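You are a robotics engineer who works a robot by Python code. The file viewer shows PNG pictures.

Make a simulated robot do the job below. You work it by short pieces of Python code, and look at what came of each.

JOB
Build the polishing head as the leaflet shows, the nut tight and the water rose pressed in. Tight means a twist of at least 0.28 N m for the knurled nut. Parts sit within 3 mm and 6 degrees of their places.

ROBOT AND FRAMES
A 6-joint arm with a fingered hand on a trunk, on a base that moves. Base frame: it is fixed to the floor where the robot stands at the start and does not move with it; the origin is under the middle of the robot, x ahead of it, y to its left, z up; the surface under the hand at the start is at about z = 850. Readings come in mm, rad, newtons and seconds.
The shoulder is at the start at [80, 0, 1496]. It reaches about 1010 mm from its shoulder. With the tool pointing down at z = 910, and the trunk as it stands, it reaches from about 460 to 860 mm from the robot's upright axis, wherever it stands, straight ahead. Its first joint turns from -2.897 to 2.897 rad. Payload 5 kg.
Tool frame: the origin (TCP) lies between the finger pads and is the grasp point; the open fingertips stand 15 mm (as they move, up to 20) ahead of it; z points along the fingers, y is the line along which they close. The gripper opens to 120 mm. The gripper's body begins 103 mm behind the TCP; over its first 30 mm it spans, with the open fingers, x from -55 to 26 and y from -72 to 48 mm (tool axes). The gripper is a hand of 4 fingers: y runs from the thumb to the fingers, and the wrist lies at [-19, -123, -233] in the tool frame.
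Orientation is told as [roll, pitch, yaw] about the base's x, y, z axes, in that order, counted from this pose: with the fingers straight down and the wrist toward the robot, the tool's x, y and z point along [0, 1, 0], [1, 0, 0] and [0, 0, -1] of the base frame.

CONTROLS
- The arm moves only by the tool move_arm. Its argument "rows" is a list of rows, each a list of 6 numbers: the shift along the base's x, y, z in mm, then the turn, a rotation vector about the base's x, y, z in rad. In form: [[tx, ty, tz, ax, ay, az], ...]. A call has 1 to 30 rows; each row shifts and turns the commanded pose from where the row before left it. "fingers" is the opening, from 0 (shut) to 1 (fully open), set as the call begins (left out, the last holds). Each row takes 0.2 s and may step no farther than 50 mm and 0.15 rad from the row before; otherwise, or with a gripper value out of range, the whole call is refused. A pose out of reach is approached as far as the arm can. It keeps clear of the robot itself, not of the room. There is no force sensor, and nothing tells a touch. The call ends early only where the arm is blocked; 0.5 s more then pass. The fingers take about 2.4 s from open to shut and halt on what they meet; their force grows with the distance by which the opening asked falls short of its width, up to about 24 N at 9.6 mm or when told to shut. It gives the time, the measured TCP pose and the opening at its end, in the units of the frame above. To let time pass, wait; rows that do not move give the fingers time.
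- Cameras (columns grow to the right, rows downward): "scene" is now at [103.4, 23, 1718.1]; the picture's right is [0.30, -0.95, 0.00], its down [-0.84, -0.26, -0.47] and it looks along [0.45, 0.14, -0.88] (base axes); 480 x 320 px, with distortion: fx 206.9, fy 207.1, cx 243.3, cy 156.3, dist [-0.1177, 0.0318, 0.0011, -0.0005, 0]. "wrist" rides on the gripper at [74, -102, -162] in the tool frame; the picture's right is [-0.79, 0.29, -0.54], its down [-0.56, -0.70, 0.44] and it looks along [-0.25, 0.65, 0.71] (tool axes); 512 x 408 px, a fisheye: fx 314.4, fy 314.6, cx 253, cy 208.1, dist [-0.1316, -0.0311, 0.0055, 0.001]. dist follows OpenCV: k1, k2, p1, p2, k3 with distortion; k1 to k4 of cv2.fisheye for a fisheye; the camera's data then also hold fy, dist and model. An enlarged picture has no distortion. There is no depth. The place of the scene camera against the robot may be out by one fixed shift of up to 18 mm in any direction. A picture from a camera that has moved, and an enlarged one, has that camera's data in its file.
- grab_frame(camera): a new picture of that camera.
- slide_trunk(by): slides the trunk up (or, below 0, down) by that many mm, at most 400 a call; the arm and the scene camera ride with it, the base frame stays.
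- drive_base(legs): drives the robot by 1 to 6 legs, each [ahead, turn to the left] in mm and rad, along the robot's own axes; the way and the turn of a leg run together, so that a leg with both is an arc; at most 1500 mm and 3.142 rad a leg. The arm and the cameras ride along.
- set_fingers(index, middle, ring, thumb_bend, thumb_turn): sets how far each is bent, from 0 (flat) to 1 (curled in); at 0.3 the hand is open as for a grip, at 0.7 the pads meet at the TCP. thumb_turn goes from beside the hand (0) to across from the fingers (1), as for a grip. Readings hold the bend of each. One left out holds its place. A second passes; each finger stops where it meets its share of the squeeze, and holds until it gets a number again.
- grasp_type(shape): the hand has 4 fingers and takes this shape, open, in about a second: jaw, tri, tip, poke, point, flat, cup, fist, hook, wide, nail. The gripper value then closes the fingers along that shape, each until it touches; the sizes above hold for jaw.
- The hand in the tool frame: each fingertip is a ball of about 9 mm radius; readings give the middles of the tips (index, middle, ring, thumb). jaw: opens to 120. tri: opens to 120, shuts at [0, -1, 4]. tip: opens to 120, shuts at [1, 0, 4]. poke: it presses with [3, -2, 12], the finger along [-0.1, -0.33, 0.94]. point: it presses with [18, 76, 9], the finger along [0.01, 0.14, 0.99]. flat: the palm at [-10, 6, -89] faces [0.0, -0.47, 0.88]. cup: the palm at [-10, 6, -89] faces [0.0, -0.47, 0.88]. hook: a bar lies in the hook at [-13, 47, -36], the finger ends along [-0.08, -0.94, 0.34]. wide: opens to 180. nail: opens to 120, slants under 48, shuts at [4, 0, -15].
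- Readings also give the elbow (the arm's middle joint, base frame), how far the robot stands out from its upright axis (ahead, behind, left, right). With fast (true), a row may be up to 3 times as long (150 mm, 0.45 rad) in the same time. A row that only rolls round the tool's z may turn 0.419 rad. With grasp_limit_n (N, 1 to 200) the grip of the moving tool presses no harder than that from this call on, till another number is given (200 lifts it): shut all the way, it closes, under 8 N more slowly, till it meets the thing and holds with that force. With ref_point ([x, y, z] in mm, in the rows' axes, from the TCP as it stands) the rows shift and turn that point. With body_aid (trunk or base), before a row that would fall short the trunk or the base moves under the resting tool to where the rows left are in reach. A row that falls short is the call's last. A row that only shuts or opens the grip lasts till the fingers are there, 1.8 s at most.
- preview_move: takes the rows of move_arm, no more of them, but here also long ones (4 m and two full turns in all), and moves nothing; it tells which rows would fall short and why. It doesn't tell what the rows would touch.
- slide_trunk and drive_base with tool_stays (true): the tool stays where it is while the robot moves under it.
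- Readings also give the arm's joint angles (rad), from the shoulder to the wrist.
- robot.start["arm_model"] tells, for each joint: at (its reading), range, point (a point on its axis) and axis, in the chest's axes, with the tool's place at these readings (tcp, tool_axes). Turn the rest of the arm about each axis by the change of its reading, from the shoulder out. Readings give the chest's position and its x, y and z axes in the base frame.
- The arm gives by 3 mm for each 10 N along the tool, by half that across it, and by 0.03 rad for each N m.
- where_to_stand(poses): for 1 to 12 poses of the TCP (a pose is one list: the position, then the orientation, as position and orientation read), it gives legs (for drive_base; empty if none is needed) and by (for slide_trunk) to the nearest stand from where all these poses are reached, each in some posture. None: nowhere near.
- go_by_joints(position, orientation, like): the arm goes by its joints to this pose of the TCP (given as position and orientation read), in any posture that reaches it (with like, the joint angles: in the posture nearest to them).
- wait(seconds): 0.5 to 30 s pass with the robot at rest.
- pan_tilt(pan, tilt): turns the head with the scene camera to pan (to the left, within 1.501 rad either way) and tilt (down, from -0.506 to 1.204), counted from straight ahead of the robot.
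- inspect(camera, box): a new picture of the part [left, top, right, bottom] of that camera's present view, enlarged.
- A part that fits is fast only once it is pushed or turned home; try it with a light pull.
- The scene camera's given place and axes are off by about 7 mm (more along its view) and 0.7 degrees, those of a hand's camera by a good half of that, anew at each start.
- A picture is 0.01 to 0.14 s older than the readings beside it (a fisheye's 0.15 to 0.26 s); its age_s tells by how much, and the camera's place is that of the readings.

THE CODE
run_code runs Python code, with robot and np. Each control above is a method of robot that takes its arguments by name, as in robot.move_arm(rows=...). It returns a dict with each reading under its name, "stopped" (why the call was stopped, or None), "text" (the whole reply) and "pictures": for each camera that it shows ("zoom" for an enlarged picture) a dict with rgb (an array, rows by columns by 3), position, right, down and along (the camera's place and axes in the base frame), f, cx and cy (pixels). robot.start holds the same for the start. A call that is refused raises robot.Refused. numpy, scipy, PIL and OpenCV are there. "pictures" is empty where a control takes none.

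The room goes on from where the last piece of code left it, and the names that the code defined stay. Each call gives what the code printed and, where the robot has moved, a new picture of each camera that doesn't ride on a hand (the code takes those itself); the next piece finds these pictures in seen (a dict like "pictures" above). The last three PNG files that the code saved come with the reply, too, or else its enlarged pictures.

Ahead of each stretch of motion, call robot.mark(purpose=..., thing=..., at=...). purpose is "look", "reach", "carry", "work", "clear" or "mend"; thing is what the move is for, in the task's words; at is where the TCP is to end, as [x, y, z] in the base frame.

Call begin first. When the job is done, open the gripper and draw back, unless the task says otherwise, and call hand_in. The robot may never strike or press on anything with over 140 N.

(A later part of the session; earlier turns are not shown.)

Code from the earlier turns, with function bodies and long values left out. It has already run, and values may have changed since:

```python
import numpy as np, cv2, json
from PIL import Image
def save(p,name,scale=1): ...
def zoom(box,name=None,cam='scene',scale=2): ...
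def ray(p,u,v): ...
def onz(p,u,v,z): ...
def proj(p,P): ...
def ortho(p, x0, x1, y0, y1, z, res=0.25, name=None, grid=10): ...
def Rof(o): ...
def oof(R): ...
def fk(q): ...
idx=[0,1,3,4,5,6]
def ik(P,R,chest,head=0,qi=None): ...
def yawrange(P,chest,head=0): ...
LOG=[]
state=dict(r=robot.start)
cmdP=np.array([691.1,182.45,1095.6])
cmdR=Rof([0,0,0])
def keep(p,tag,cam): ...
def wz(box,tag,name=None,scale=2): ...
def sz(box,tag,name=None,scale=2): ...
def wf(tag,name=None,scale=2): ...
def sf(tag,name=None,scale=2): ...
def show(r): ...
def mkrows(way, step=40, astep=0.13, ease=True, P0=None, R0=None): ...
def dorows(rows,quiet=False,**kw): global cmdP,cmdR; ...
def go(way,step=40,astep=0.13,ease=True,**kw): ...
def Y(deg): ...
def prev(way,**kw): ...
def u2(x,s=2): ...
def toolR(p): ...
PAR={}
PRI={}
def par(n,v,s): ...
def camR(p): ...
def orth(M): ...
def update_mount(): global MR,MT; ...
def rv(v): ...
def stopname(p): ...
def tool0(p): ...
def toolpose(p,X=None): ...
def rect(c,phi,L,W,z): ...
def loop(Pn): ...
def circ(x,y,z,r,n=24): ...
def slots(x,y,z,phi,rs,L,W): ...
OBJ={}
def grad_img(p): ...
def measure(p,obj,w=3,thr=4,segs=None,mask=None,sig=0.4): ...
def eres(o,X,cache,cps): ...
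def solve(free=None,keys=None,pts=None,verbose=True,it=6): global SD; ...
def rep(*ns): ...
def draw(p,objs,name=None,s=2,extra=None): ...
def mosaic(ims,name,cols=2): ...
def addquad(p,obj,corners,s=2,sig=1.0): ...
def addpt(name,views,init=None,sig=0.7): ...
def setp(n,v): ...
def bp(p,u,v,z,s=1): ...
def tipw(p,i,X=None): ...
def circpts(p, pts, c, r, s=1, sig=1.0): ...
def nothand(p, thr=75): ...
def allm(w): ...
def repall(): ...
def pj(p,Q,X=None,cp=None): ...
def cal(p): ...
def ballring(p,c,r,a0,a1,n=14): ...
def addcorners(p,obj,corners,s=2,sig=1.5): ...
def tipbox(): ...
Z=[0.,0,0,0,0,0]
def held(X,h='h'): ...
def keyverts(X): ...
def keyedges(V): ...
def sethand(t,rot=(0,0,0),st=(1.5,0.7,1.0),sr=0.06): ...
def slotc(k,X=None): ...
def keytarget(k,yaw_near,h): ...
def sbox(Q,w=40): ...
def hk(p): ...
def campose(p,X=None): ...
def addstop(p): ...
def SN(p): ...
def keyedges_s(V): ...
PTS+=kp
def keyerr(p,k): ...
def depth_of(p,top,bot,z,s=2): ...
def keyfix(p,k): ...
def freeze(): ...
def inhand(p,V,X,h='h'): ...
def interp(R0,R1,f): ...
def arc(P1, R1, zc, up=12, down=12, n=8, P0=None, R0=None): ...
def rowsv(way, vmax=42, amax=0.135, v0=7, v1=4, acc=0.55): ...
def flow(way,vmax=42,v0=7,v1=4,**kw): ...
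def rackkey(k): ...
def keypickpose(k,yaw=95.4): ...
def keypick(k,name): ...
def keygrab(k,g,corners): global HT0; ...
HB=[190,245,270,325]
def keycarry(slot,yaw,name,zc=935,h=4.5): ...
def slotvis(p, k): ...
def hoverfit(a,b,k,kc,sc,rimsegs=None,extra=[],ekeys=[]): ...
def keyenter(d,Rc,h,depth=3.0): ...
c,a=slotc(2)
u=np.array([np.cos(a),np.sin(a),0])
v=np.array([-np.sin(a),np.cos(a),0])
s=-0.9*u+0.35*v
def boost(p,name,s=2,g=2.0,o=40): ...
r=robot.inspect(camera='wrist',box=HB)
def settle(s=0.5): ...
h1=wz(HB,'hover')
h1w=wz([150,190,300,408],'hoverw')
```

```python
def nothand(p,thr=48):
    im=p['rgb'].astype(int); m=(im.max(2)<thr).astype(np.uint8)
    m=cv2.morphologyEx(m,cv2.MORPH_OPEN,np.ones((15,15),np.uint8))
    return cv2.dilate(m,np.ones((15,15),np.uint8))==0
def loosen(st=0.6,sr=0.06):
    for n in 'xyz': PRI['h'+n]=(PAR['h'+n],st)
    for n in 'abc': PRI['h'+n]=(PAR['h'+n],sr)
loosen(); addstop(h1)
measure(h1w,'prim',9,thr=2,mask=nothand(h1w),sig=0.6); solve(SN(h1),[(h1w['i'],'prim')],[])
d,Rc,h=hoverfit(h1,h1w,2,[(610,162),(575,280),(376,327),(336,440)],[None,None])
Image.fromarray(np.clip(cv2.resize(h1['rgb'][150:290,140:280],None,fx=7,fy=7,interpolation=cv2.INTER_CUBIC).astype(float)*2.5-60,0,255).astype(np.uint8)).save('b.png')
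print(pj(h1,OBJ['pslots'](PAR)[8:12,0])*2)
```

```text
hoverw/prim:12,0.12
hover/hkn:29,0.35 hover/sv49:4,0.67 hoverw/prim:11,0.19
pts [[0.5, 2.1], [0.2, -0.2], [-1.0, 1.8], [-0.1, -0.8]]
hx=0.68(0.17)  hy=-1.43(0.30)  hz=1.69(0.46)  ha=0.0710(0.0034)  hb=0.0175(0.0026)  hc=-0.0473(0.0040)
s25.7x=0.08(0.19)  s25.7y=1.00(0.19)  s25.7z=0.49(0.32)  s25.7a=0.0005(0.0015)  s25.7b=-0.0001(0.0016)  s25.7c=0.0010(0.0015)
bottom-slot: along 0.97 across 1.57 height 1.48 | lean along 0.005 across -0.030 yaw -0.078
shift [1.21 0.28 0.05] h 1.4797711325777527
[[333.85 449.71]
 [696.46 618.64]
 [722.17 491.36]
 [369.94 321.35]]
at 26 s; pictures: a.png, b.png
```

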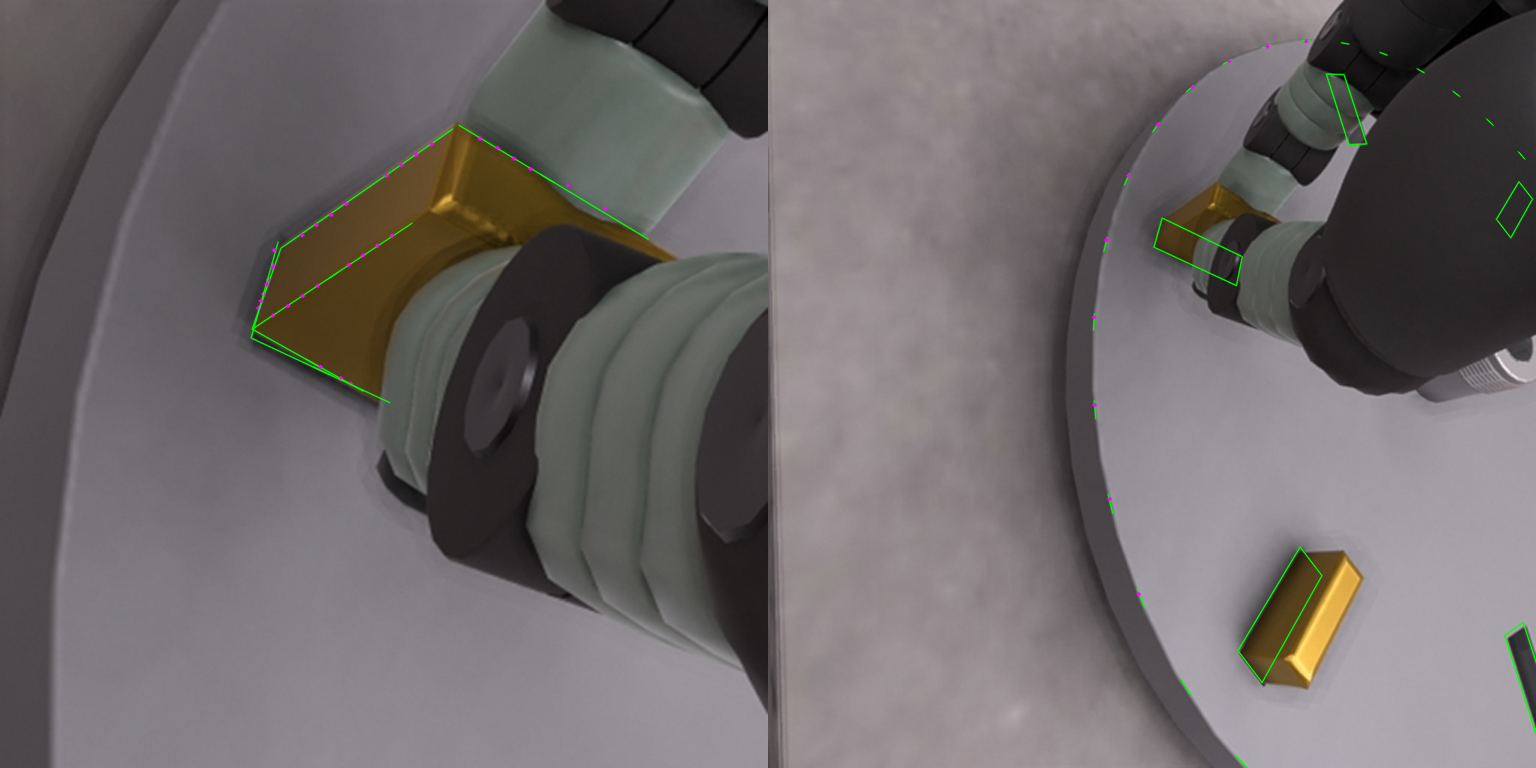

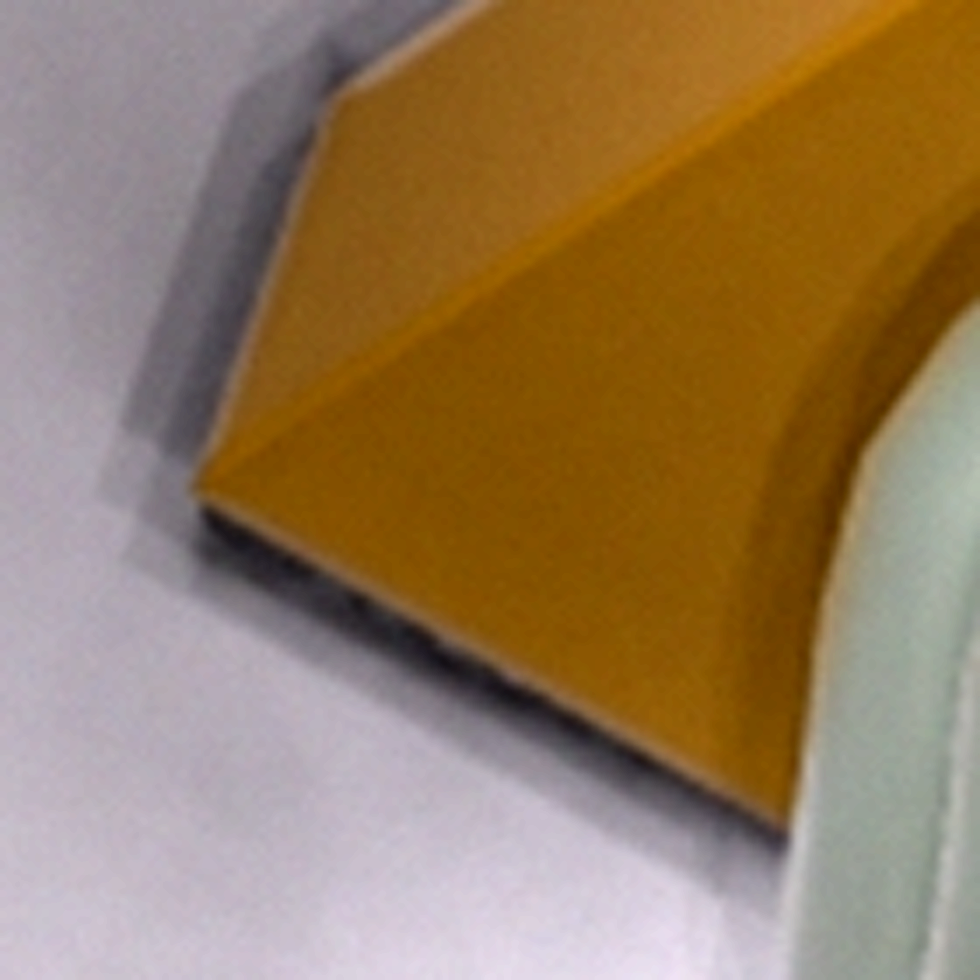

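```python
d,Rc,h=hoverfit(h1,h1w,2,[(610,162),(575,280),(376,327),(336,440)],[None,(335.7,461)])
```

```text
hover/hkn:29,0.35 hover/sv49:11,0.69 hoverw/prim:12,0.20
pts [[-0.8, -1.8], [0.5, 2.1], [0.2, -0.2], [-1.0, 1.8], [-0.1, -0.8]]
hx=0.68(0.17)  hy=-1.43(0.30)  hz=1.69(0.46)  ha=0.0710(0.0034)  hb=0.0175(0.0026)  hc=-0.0473(0.0040)
s25.7x=0.25(0.17)  s25.7y=1.44(0.09)  s25.7z=0.35(0.30)  s25.7a=0.0006(0.0015)  s25.7b=0.0003(0.0016)  s25.7c=-0.0009(0.0011)
bottom-slot: along 1.01 across 1.11 height 1.34 | lean along 0.004 across -0.030 yaw -0.080
shift [ 1.03 -0.15  0.05] h 1.3411200266178867
at 26 s; pictures: a.png
```

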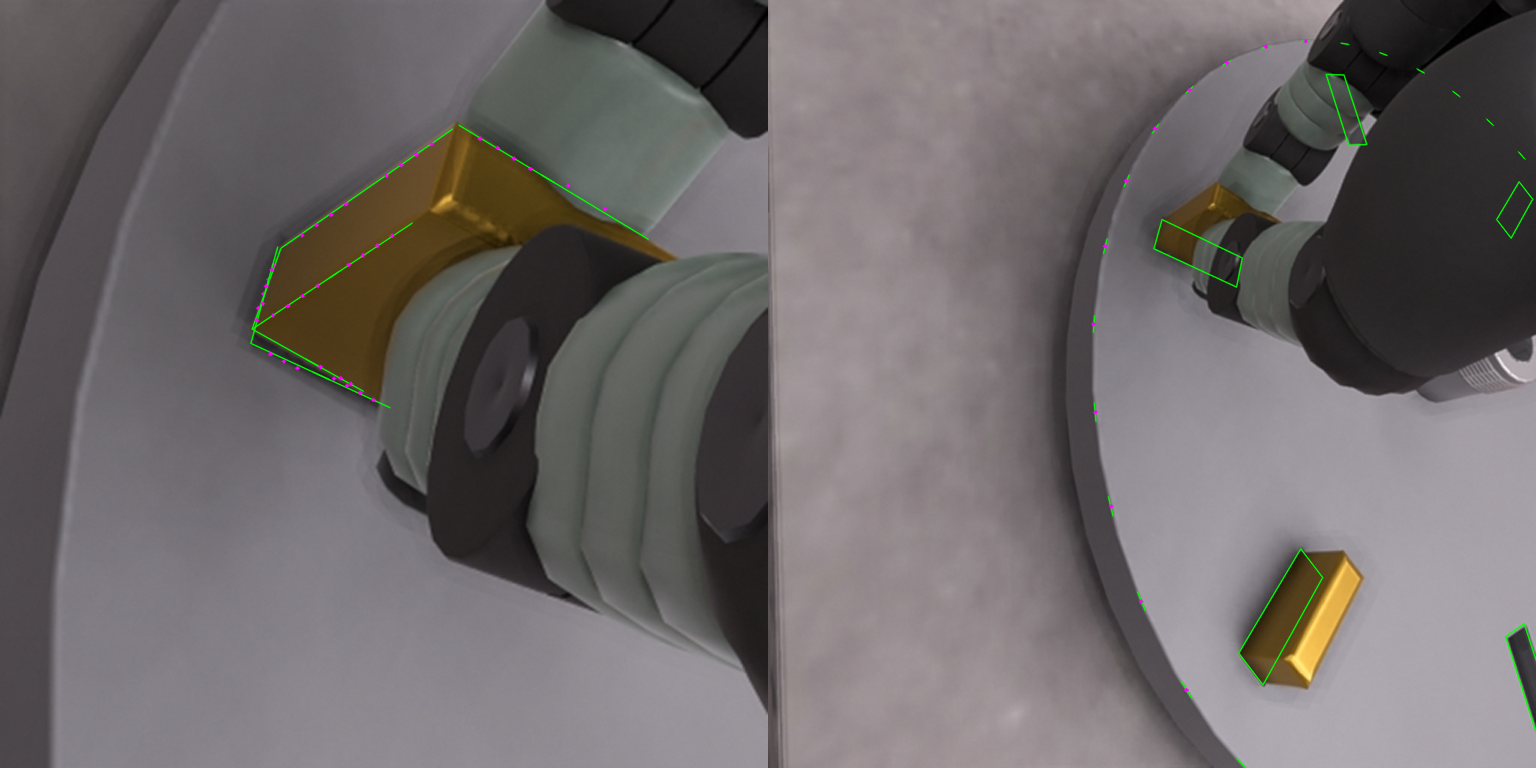

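```python
def adjust(d,Rc,dz=0):
    rows=mkrows([(cmdP+d+[0,0,dz],Rc@cmdR)],astep=0.05,ease=False)
    dorows(rows,quiet=True); settle()
def look2(slot=None):
    a=wz(HB,'hover'); b=wz([150,190,300,408],'hoverw'); addstop(a)
    im=np.clip(cv2.resize(a['rgb'],None,fx=2,fy=2,interpolation=cv2.INTER_CUBIC).astype(float)*1.7-30,0,255).astype(np.uint8)
    Image.fromarray(im).save('a.png')
    return a,b
adjust(d+0.2*v,Rc,0.4)
h1,h1w=look2()
```

```text
t 26.9 stopped None pos [383.9, 461.2, 911.4] ori [-0.019, -0.072, 1.093] gap 4.4
  cmd [384.03 461.82 910.73] [-0.02 -0.07  1.09] err [-0.13 -0.62  0.67] [-0.  2. -2.] tips [[3.3, 7.9, 4.0], [-10.7, -2.8, -69.6], [-33.4, -4.7, -77.9], [2.2, -12.4, 3.4]] chest [0.1, 0.1, 1495.3]
at 27 s; pictures: scene, a.png
```

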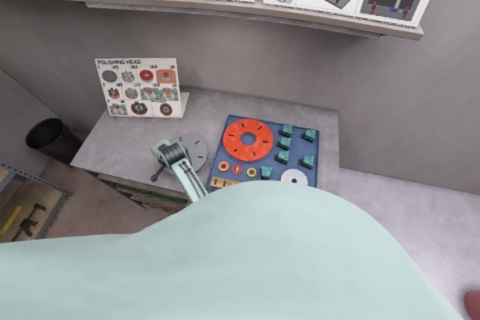

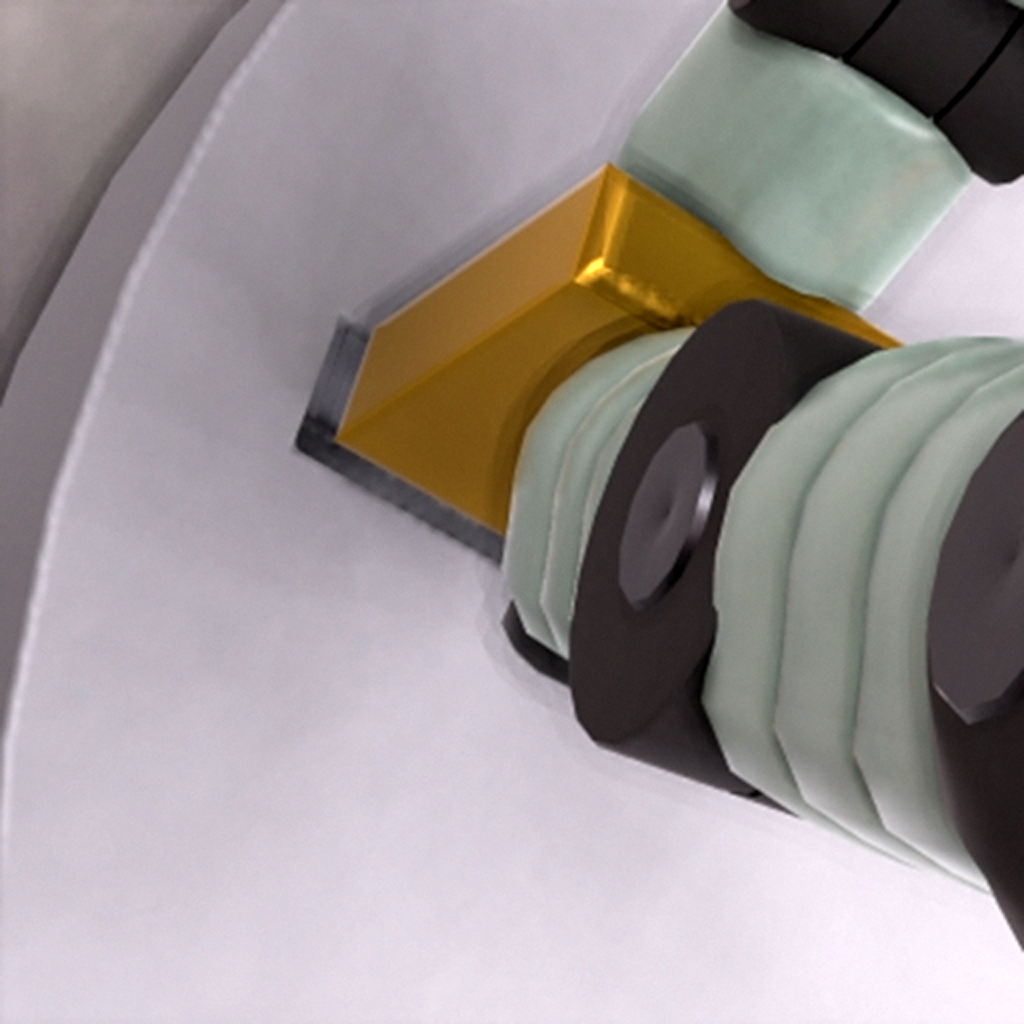

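```python
d,Rc,h=hoverfit(h1,h1w,2,[(610,162),(575,280),(376,327),(336,440)],[(341,316),(293,447)])
```

```text
hover/hkn:30,0.09 hover/sv51:4,0.09 hoverw/prim:13,0.23
pts [[-1.6, 2.7], [-0.1, -1.8], [0.4, 1.9], [-0.3, -0.7], [0.2, 2.0], [0.5, -0.8]]
hx=0.75(0.17)  hy=-1.58(0.30)  hz=1.50(0.46)  ha=0.0694(0.0033)  hb=0.0110(0.0026)  hc=-0.0387(0.0041)
s26.9x=-0.45(0.17)  s26.9y=0.85(0.12)  s26.9z=-0.21(0.31)  s26.9a=-0.0003(0.0015)  s26.9b=0.0002(0.0016)  s26.9c=0.0021(0.0012)
bottom-slot: along -1.35 across -0.03 height 2.08 | lean along 0.010 across 0.003 yaw -0.004
shift [-0.95  0.5  -0.01] h 2.084974349603158
at 27 s; pictures: a.png
```

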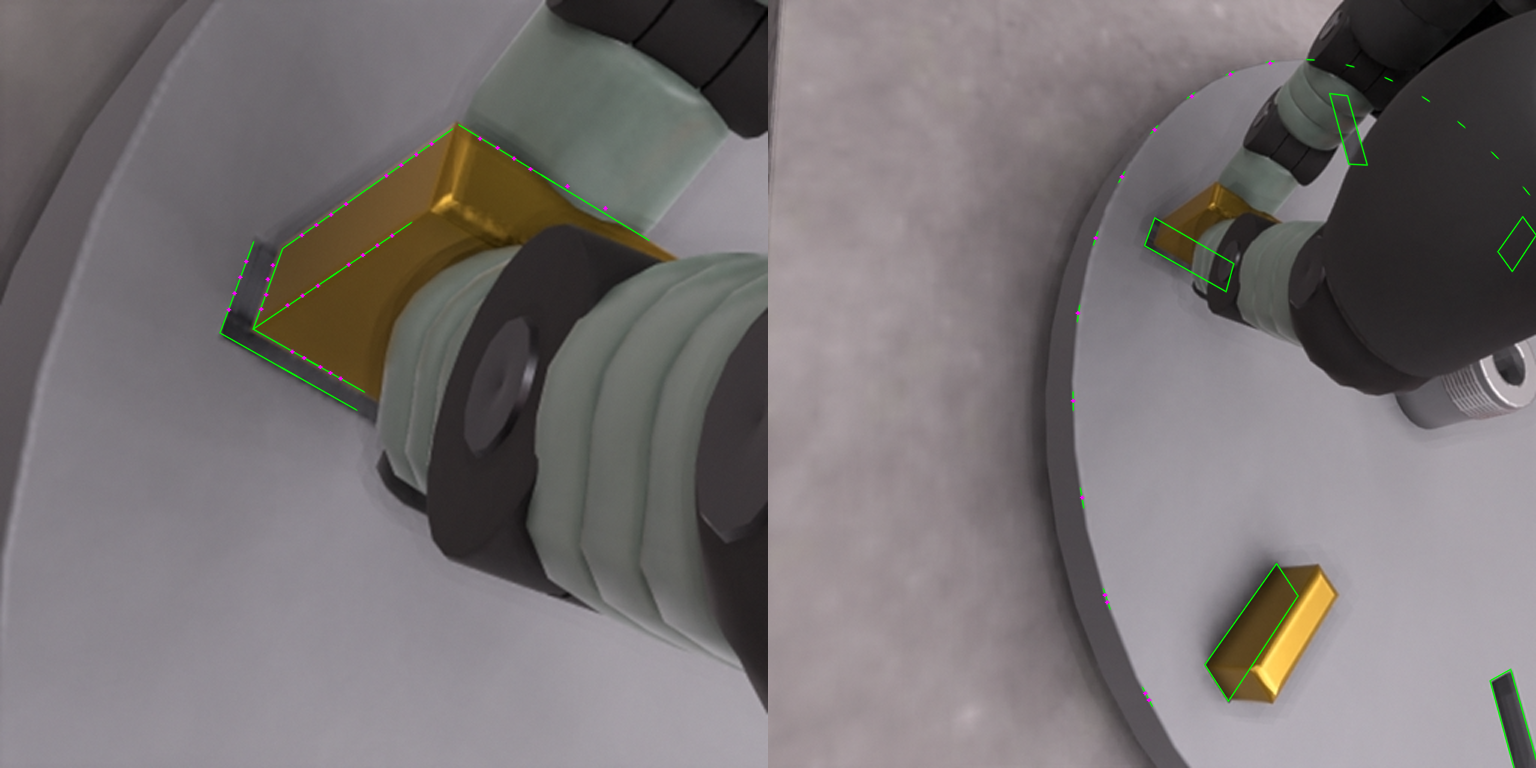

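```python
def stops():
    S={}
    for p in LOG:
        if p['cam']=='wrist': S[p['t']]=p
    return list(S.values())
qp=None
for p in stops():
    qc,e=ik(p['cmdP'],p['cmdR'],[0,0,1495.7],qi=p['q'].astype(float))
    P,R,_=fk(p['q']); Pv,Rv=toolpose(p)
    print('%5.1f'%p['t'],'dq',np.round((p['q']-qc)[idx]*1000,1),'move',None if qp is None else np.round((qc-qp)[idx]*1000),'fk-cmd',P+[0,0,1495.7]-p['cmdP'],'rd-cmd',p['tcp']-p['cmdP'],'vis-cmd',Pv-p['cmdP'])
    qp=qc
```

```text
0.0 dq [-0.6 -2.2  1.2  0.   1.1  1. ] move None fk-cmd [-0.64  0.22 -0.78] rd-cmd [0.3  0.15 0.2 ] vis-cmd [ 0.21 -0.04 -0.8 ]
  3.4 dq [-4.3  2.1 -2.9 -2.9 -0.5  0. ] move [  51. -445.  334.  644.  -24. -924.] fk-cmd [ 0.06  1.19 -0.5 ] rd-cmd [ 0.1  1.1 -1.4] vis-cmd [ 0.08  1.29 -0.8 ]
  5.0 dq [-0.1 -3.3  0.8  1.6  4.  -3.1] move [ -68.  -86. -137.  174.  -52. -509.] fk-cmd [-0.78  0.22 -0.63] rd-cmd [-0.5  0.1 -0.2] vis-cmd [-0.56  0.49  0.59]
  6.1 dq [-0.5 -2.5  0.9  3.4  2.1  1.8] move [   3.  -18. -105.   -2.   92.  -83.] fk-cmd [-1.29  0.65 -0.1 ] rd-cmd [-0.7  0.8  0.9] vis-cmd [-1.37  0.97  0.56]
  7.8 dq [-0.5 -2.5  2.9  2.4  2.1  1.8] move [ 0. -0. -0.  0.  0. -0.] fk-cmd [-0.81  0.58  0.48] rd-cmd [-0.8  0.8  1. ] vis-cmd [-0.94  1.02  0.65]
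  8.9 dq [ 1.5 -2.8  1.8  2.3  4.9 -3. ] move [ -0.  10.  83.   3. -76.  55.] fk-cmd [ 0.12  0.1  -0.02] rd-cmd [-1.1  0.9 -0.6] vis-cmd [-0.52 -0.35 -1.06]
 10.6 dq [-0.1 -0.5 -0.6 -1.7  2.2  1.2] move [-258.  332. -452.   98.  -32. -218.] fk-cmd [ 0.22 -0.12 -0.66] rd-cmd [-0.57 -0.66 -1.15] vis-cmd [-0.32 -0.54 -0.08]
 11.9 dq [ 1.4  1.  -2.3 -0.  -0.3 -6.3] move [  3. -11.  -6.   2.  24. -14.] fk-cmd [ 0.84 -0.36 -0.34] rd-cmd [ 0.6  -0.22 -1.34] vis-cmd [ 0.95  0.15 -0.78]
 12.8 dq [ 1.4  1.7 -3.6 -0.5 -0.5 -6. ] move [  0.  -1. -24.  -2.  18. -16.] fk-cmd [ 0.94 -0.42 -0.54] rd-cmd [ 1.1  -0.92  1.46] vis-cmd [ 1.5  -1.1   0.82]
 14.5 dq [-0.6  3.7 -1.6 -0.5 -0.5 -4. ] move [ 0.  0. -0. -0. -0.  0.] fk-cmd [1.45 1.09 1.07] rd-cmd [ 0.6  -0.02  0.26] vis-cmd [0.43 0.6  0.48]
 16.9 dq [ 2.   1.6 -0.2  1.1 -1.6 -4.2] move [ 420. -372.  414.  -12.   36.   94.] fk-cmd [ 1.03 -0.37  0.53] rd-cmd [0.69 0.43 0.52] vis-cmd [-0.38  1.03  0.9 ]
 18.6 dq [-2.   1.6 -0.2 -0.9  1.4 -4.2] move [ 0.  0.  0.  0. -0.  0.] fk-cmd [1.12 0.63 0.3 ] rd-cmd [1.59 0.03 0.92] vis-cmd [ 0.74 -0.01  0.78]
 21.5 dq [ 1.1 -0.5 -3.5  2.   5.  -4.6] move [-741.  205. -142. -583.  521. 1168.] fk-cmd [ 0.43 -0.09 -1.25] rd-cmd [ 0.38 -0.45 -0.34] vis-cmd [ 0.54  0.16 -0.58]
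 23.1 dq [ 2.2 -2.1  2.3  1.2  3.1 -5. ] move [-27.   8. -20. -79.  -3. 115.] fk-cmd [ 0.87 -0.79  0.29] rd-cmd [ 0.44 -0.98  1.43] vis-cmd [0.49 0.27 1.78]
 24.5 dq [ 0.8  2.2  1.3  2.1 -2.1  0.7] move [-15.   3.   0. -34.  -7.   4.] fk-cmd [0.54 0.94 1.59] rd-cmd [-0.11 -0.35  1.92] vis-cmd [-0.44  0.51  2.35]
 25.2 dq [ 0.6 -1.7 -2.9  0.6  2.   2.9] move [  2.   1.  12.   1. -13.  -2.] fk-cmd [-0.57 -0.86 -1.99] rd-cmd [-1.98 -0.35 -0.38] vis-cmd [-1.36 -0.71 -0.74]
 25.7 dq [ 0.6 -1.7 -2.9  0.6  2.   2.9] move [0. 0. 0. 0. 0. 0.] fk-cmd [-0.57 -0.86 -1.99] rd-cmd [-1.88 -0.35 -0.38] vis-cmd [-1.01  0.72 -0.39]
 26.9 dq [ 2.1 -0.6 -0.6  4.8 -1.6 -3. ] move [  33.  -10.    2.   92.   30. -123.] fk-cmd [-0.4  -0.69 -0.66] rd-cmd [-0.13 -0.62  0.67] vis-cmd [ 0.2   0.51 -0.22]
at 27 s; pictures: none, as the robot has not moved
```

```python
adjust(1.35*u,np.eye(3),-1.0)
h1,h1w=look2()
```

```text
t 27.9 stopped None pos [382.0, 462.8, 908.9] ori [-0.019, -0.072, 1.093] gap 4.2
  cmd [382.81 462.39 909.73] [-0.02 -0.07  1.09] err [-0.81  0.41 -0.83] [-0.  2. -2.] tips [[3.3, 7.9, 4.0], [-10.7, -2.8, -69.6], [-33.4, -4.7, -77.9], [2.2, -12.4, 3.4]] chest [0.1, 0.1, 1495.3]
at 28 s; pictures: scene, a.png
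```

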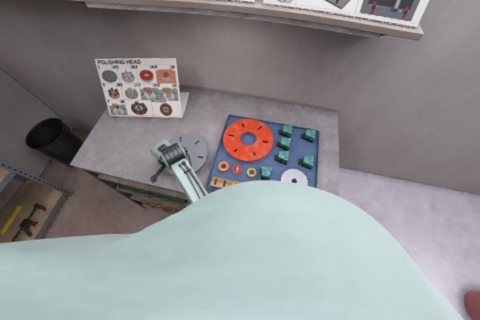

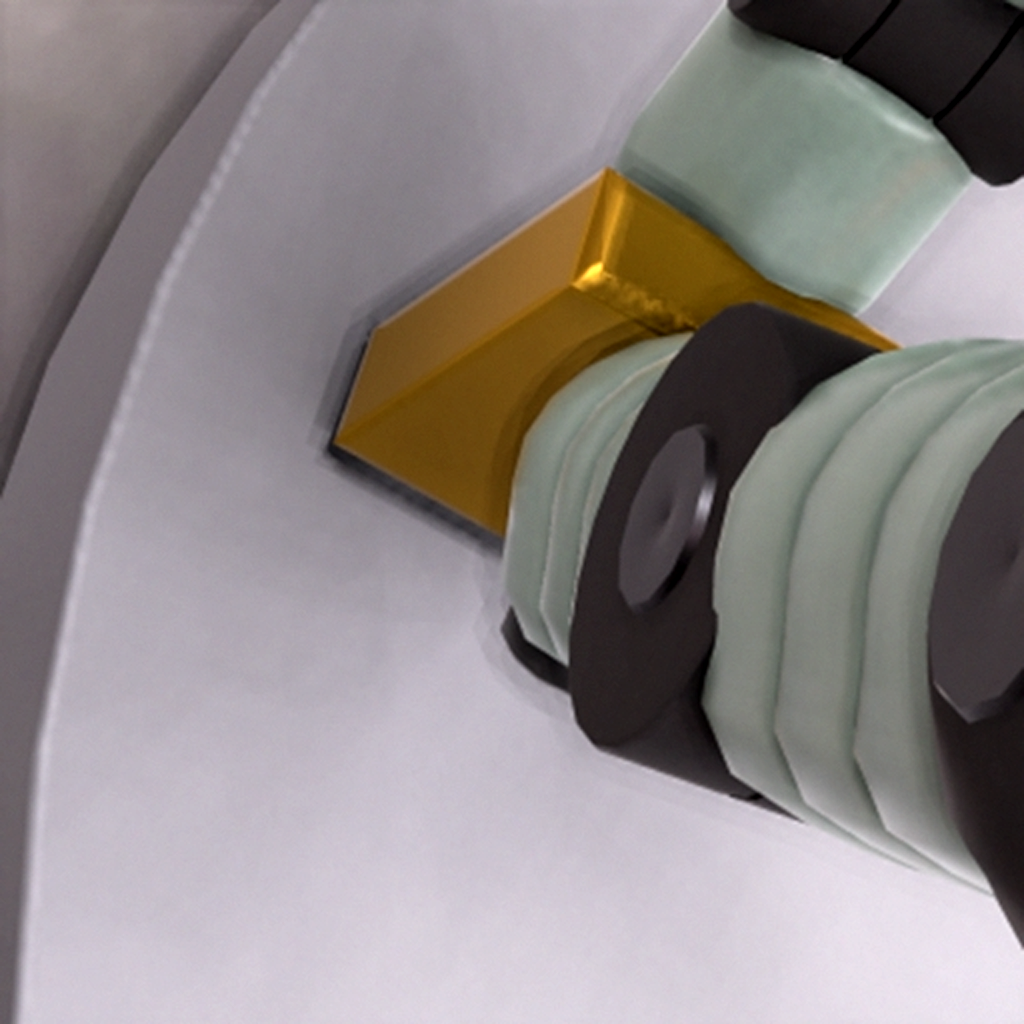

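```python
s=-0.4*u+0.1*v
dorows([[s[0],s[1],0,0,0,0],[0,0,-0.8,0,0,0],[0,0,-1.0,0,0,0],[0,0,-1.2,0,0,0]],quiet=True); settle()
h1,h1w=look2()
```

```text
t 29.6 stopped None pos [382.0, 461.6, 906.1] ori [-0.018, -0.073, 1.093] gap 4.2
  cmd [383.13 462.13 906.73] [-0.02 -0.07  1.09] err [-1.13 -0.53 -0.63] [ 1.  3. -2.] tips [[3.3, 7.9, 4.0], [-10.7, -2.8, -69.6], [-33.4, -4.7, -77.9], [2.2, -12.4, 3.4]] chest [-0.2, -0.5, 1496.2]
at 30 s; pictures: scene, a.png
```

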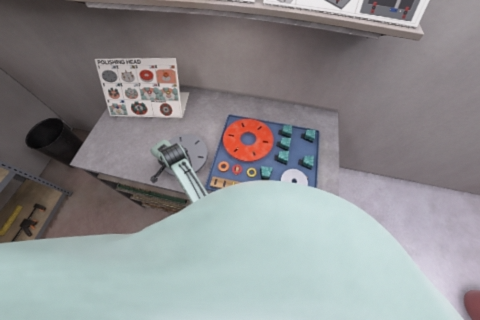

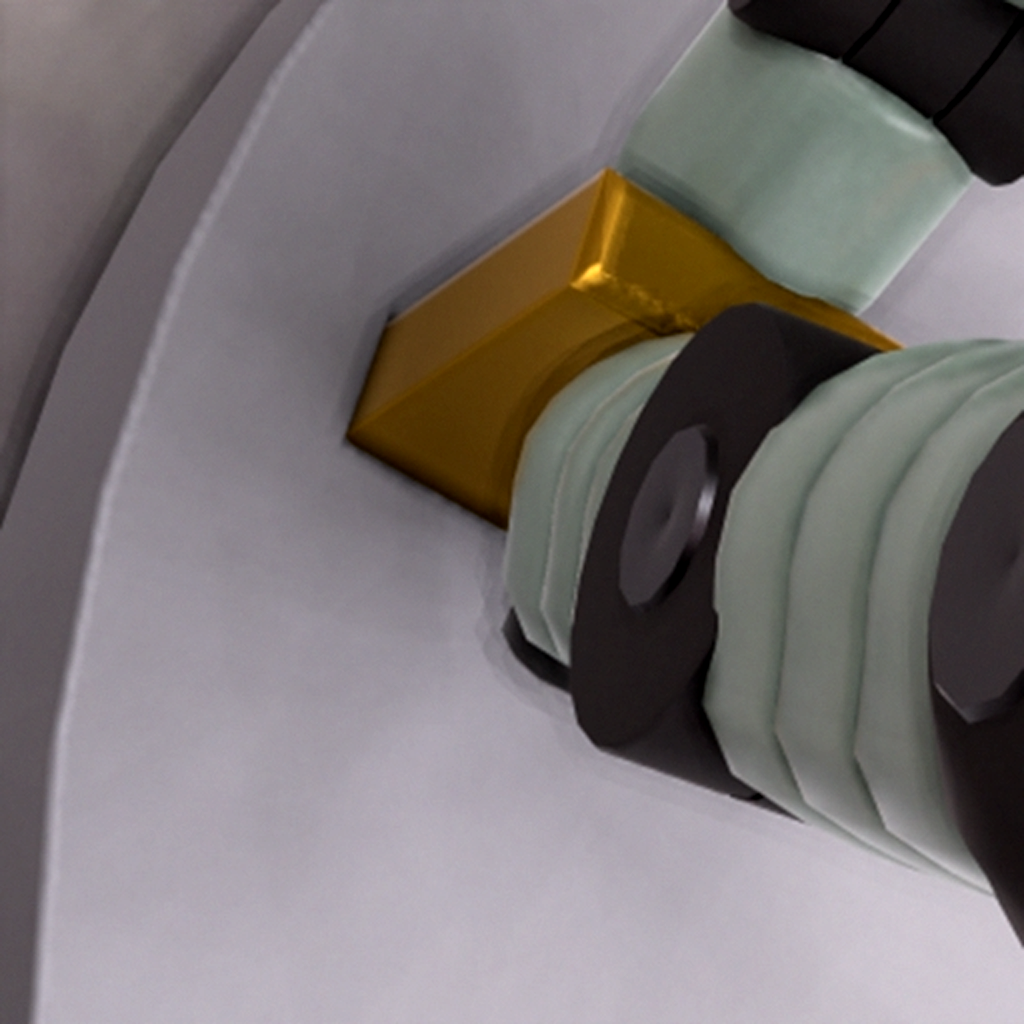

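```python
def keyseat(dz,name):
    dorows([[0,0,-dz*0.35,0,0,0],[0,0,-dz*0.35,0,0,0],[0,0,-dz*0.3,0,0,0]],quiet=True)
    robot.mark(purpose='clear',thing=name,at=[float(cmdP[0]),float(cmdP[1]),925])
    dorows([Z],fingers=0.17)
    return wz(HB,'seated')
RH=rv([0.068,0,-0.06])
def keypick(k,name):
    P,R=keypickpose(k); P=P-[0,0,0.4]
    robot.mark(purpose='reach',thing=name,at=[float(v) for v in P])
    dorows(rowsv(arc(P,R,932,up=18,down=18)),quiet=True); settle()
    g=wz(tipbox(),'k%d_pre'%k); addstop(g)
    draw(g,['key%d'%k],'a.png'); return g
i3=keyseat(9.3,'second key')
g0=keypick(2,'third key')
sk=sz(sbox(np.array([PAR['px'],PAR['py'],PAR['pz']])),'k1_done','b.png',2)
g0b=wz([150,310,260,408],'rack_rest'); draw(g0b,['key3','key4','key5'],'c.png')
```

```text
t 32.2 stopped None pos [384.9, 461.7, 897.4] ori [-0.018, -0.07, 1.093] gap 24.3
  cmd [383.13 462.13 897.43] [-0.02 -0.07  1.09] err [ 1.77 -0.43 -0.03] [-2.  4. -2.] tips [[0.9, 19.9, 4.8], [-11.4, -3.9, -58.1], [-33.4, -9.0, -65.6], [0.4, -23.7, 2.5]] chest [-0.4, -0.7, 1496.2]
t 35.8 stopped None pos [388.3, 155.2, 884.1] ori [0.002, -0.066, 1.609] gap 21.0
  cmd [387.17 156.   883.78] [ 0.   -0.07  1.6 ] err [ 1.13 -0.8   0.32] [-2. -0.  4.] tips [[0.9, 19.9, 4.8], [-12.3, -5.4, -55.8], [-33.4, -9.0, -65.6], [-0.3, -20.1, 3.4]] chest [-0.3, -0.9, 1496.6]
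at 36 s; pictures: scene, a.png, b.png, c.png
```

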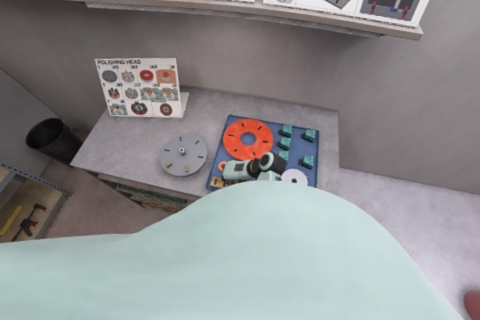

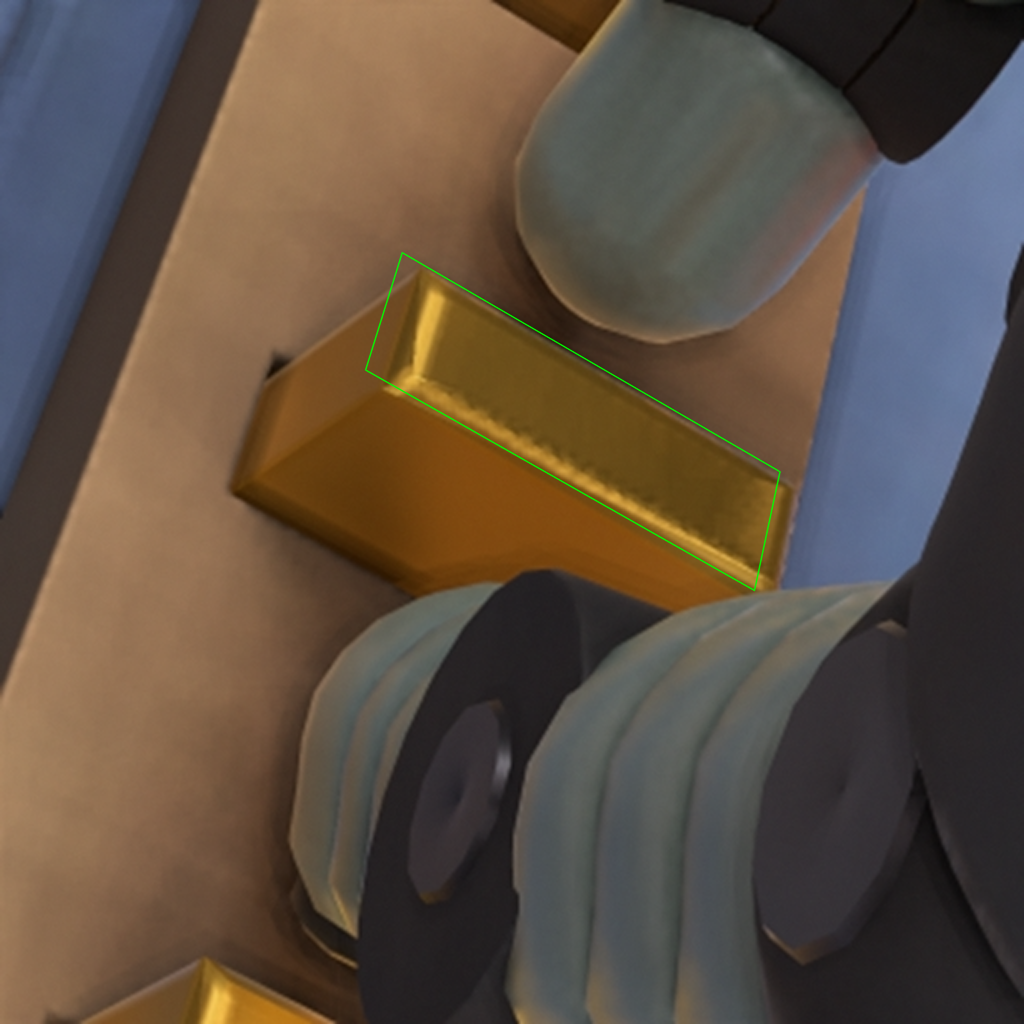

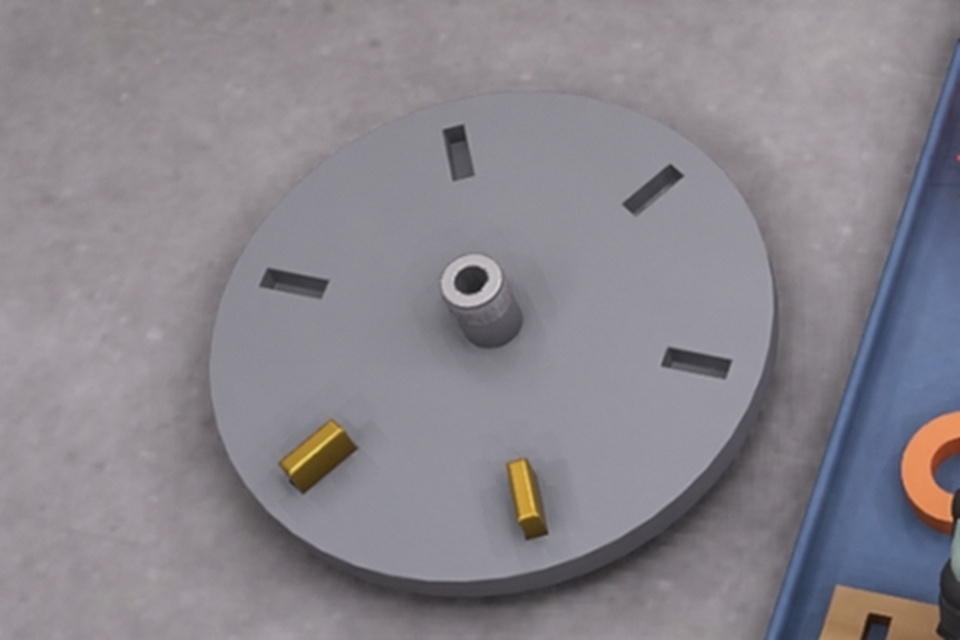

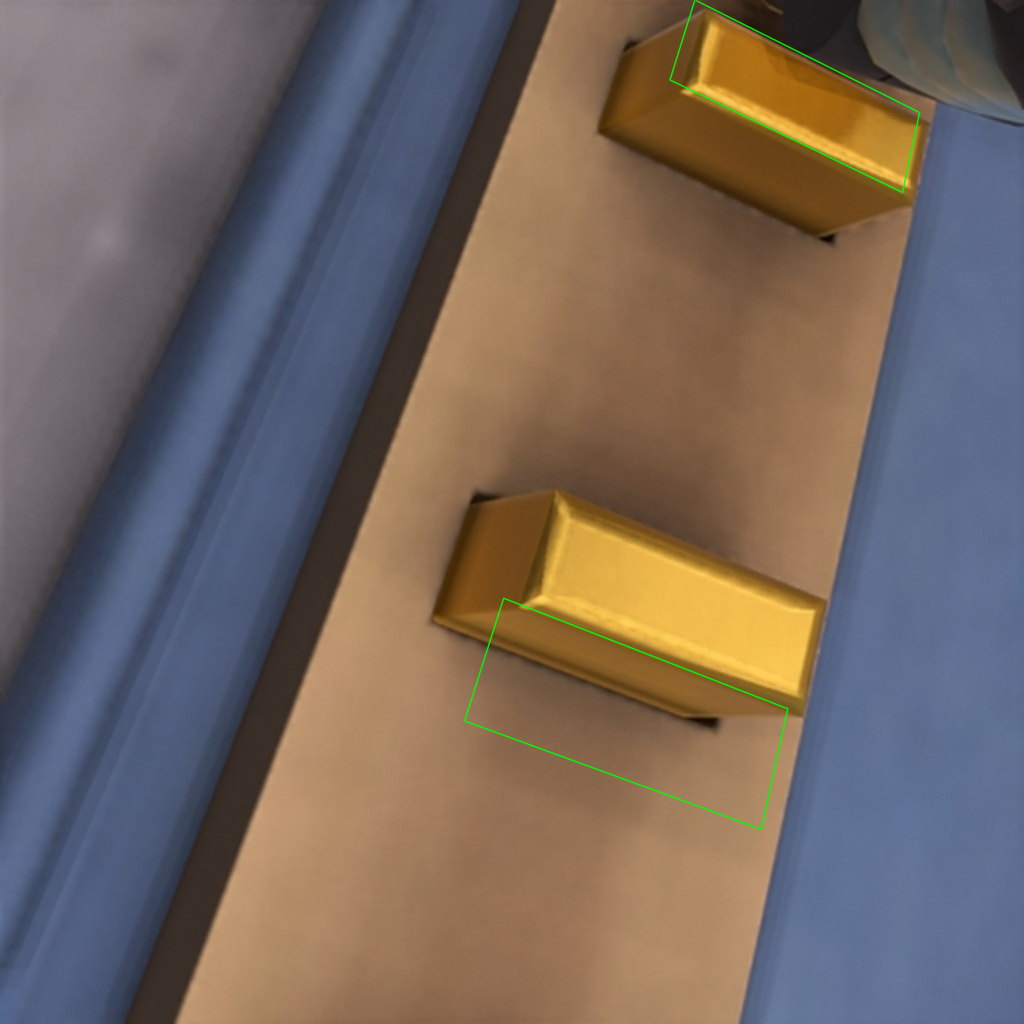

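```python
for k in (4,5):
    q=rackkey(k); setp('k%dx'%k,q[0]); setp('k%dy'%k,q[1])
def keygrab(k,g,corners):
    addstop(g); n0=len(PTS); addcorners(g,'key%d'%k,corners)
    solve(SN(g)+(['k%dx'%k,'k%dy'%k] if k>=4 else []),[],PTS[n0:],verbose=False)
    P,R=toolpose(g); t0=R.T@(np.array([PAR['k%dx'%k],PAR['k%dy'%k],PAR['kz']])-P); print('key in tool',t0)
    r=dorows([Z],fingers=0.0,grasp_limit_n=16)
    sethand([t0[0],t0[1],t0[2]],(0.068,0,-0.06),st=(0.7,0.8,0.5),sr=0.04)
def keycarry(slot,yaw,name,zc=936,h=3.5,way=None):
    P,R=keytarget(slot,yaw,h)
    robot.mark(purpose='carry',thing=name,at=[float(v) for v in P-[0,0,h+11]])
    dorows(rowsv(arc(P,R,zc,up=22,down=8) if way is None else way(P,R),v0=5,v1=3),quiet=True); settle()
    a,b=look2(); c=sz(sbox(np.array([PAR['px'],PAR['py'],PAR['pz']])),'hovers%d'%slot)
    draw(b,['pslots','prim'],'b.png'); draw(c,['pslots',hk(a)],'c.png',s=3)
    return a,b,c
keygrab(2,g0,[(421,267),(384,392),(797,488)])
h1,h1w,h1s=keycarry(5,65,'third key')
```

```text
key in tool [ 1.36 -0.5   0.86]
t 37.1 stopped None pos [388.8, 155.4, 884.0] ori [0.001, -0.066, 1.609] gap 0.8
  cmd [387.17 156.   883.78] [ 0.   -0.07  1.6 ] err [ 1.63 -0.6   0.22] [-2. -1.  4.] tips [[5.9, 8.9, 6.2], [-12.7, -5.3, -59.2], [-33.2, -7.6, -67.9], [0.9, -10.9, 3.1]] chest [-0.6, 0.3, 1495.0]
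t 40.6 stopped None pos [537.8, 390.4, 910.7] ori [0.001, -0.068, 1.082] gap 0.2
  cmd [537.47 390.5  911.19] [ 0.   -0.07  1.08] err [ 0.33 -0.1  -0.49] [-0. -1.  4.] tips [[2.2, 7.6, 6.0], [-12.1, -2.8, -68.2], [-33.1, -4.9, -77.8], [3.7, -12.9, 3.7]] chest [-0.9, -0.6, 1495.7]
at 41 s; pictures: scene, a.png, b.png, c.png
```

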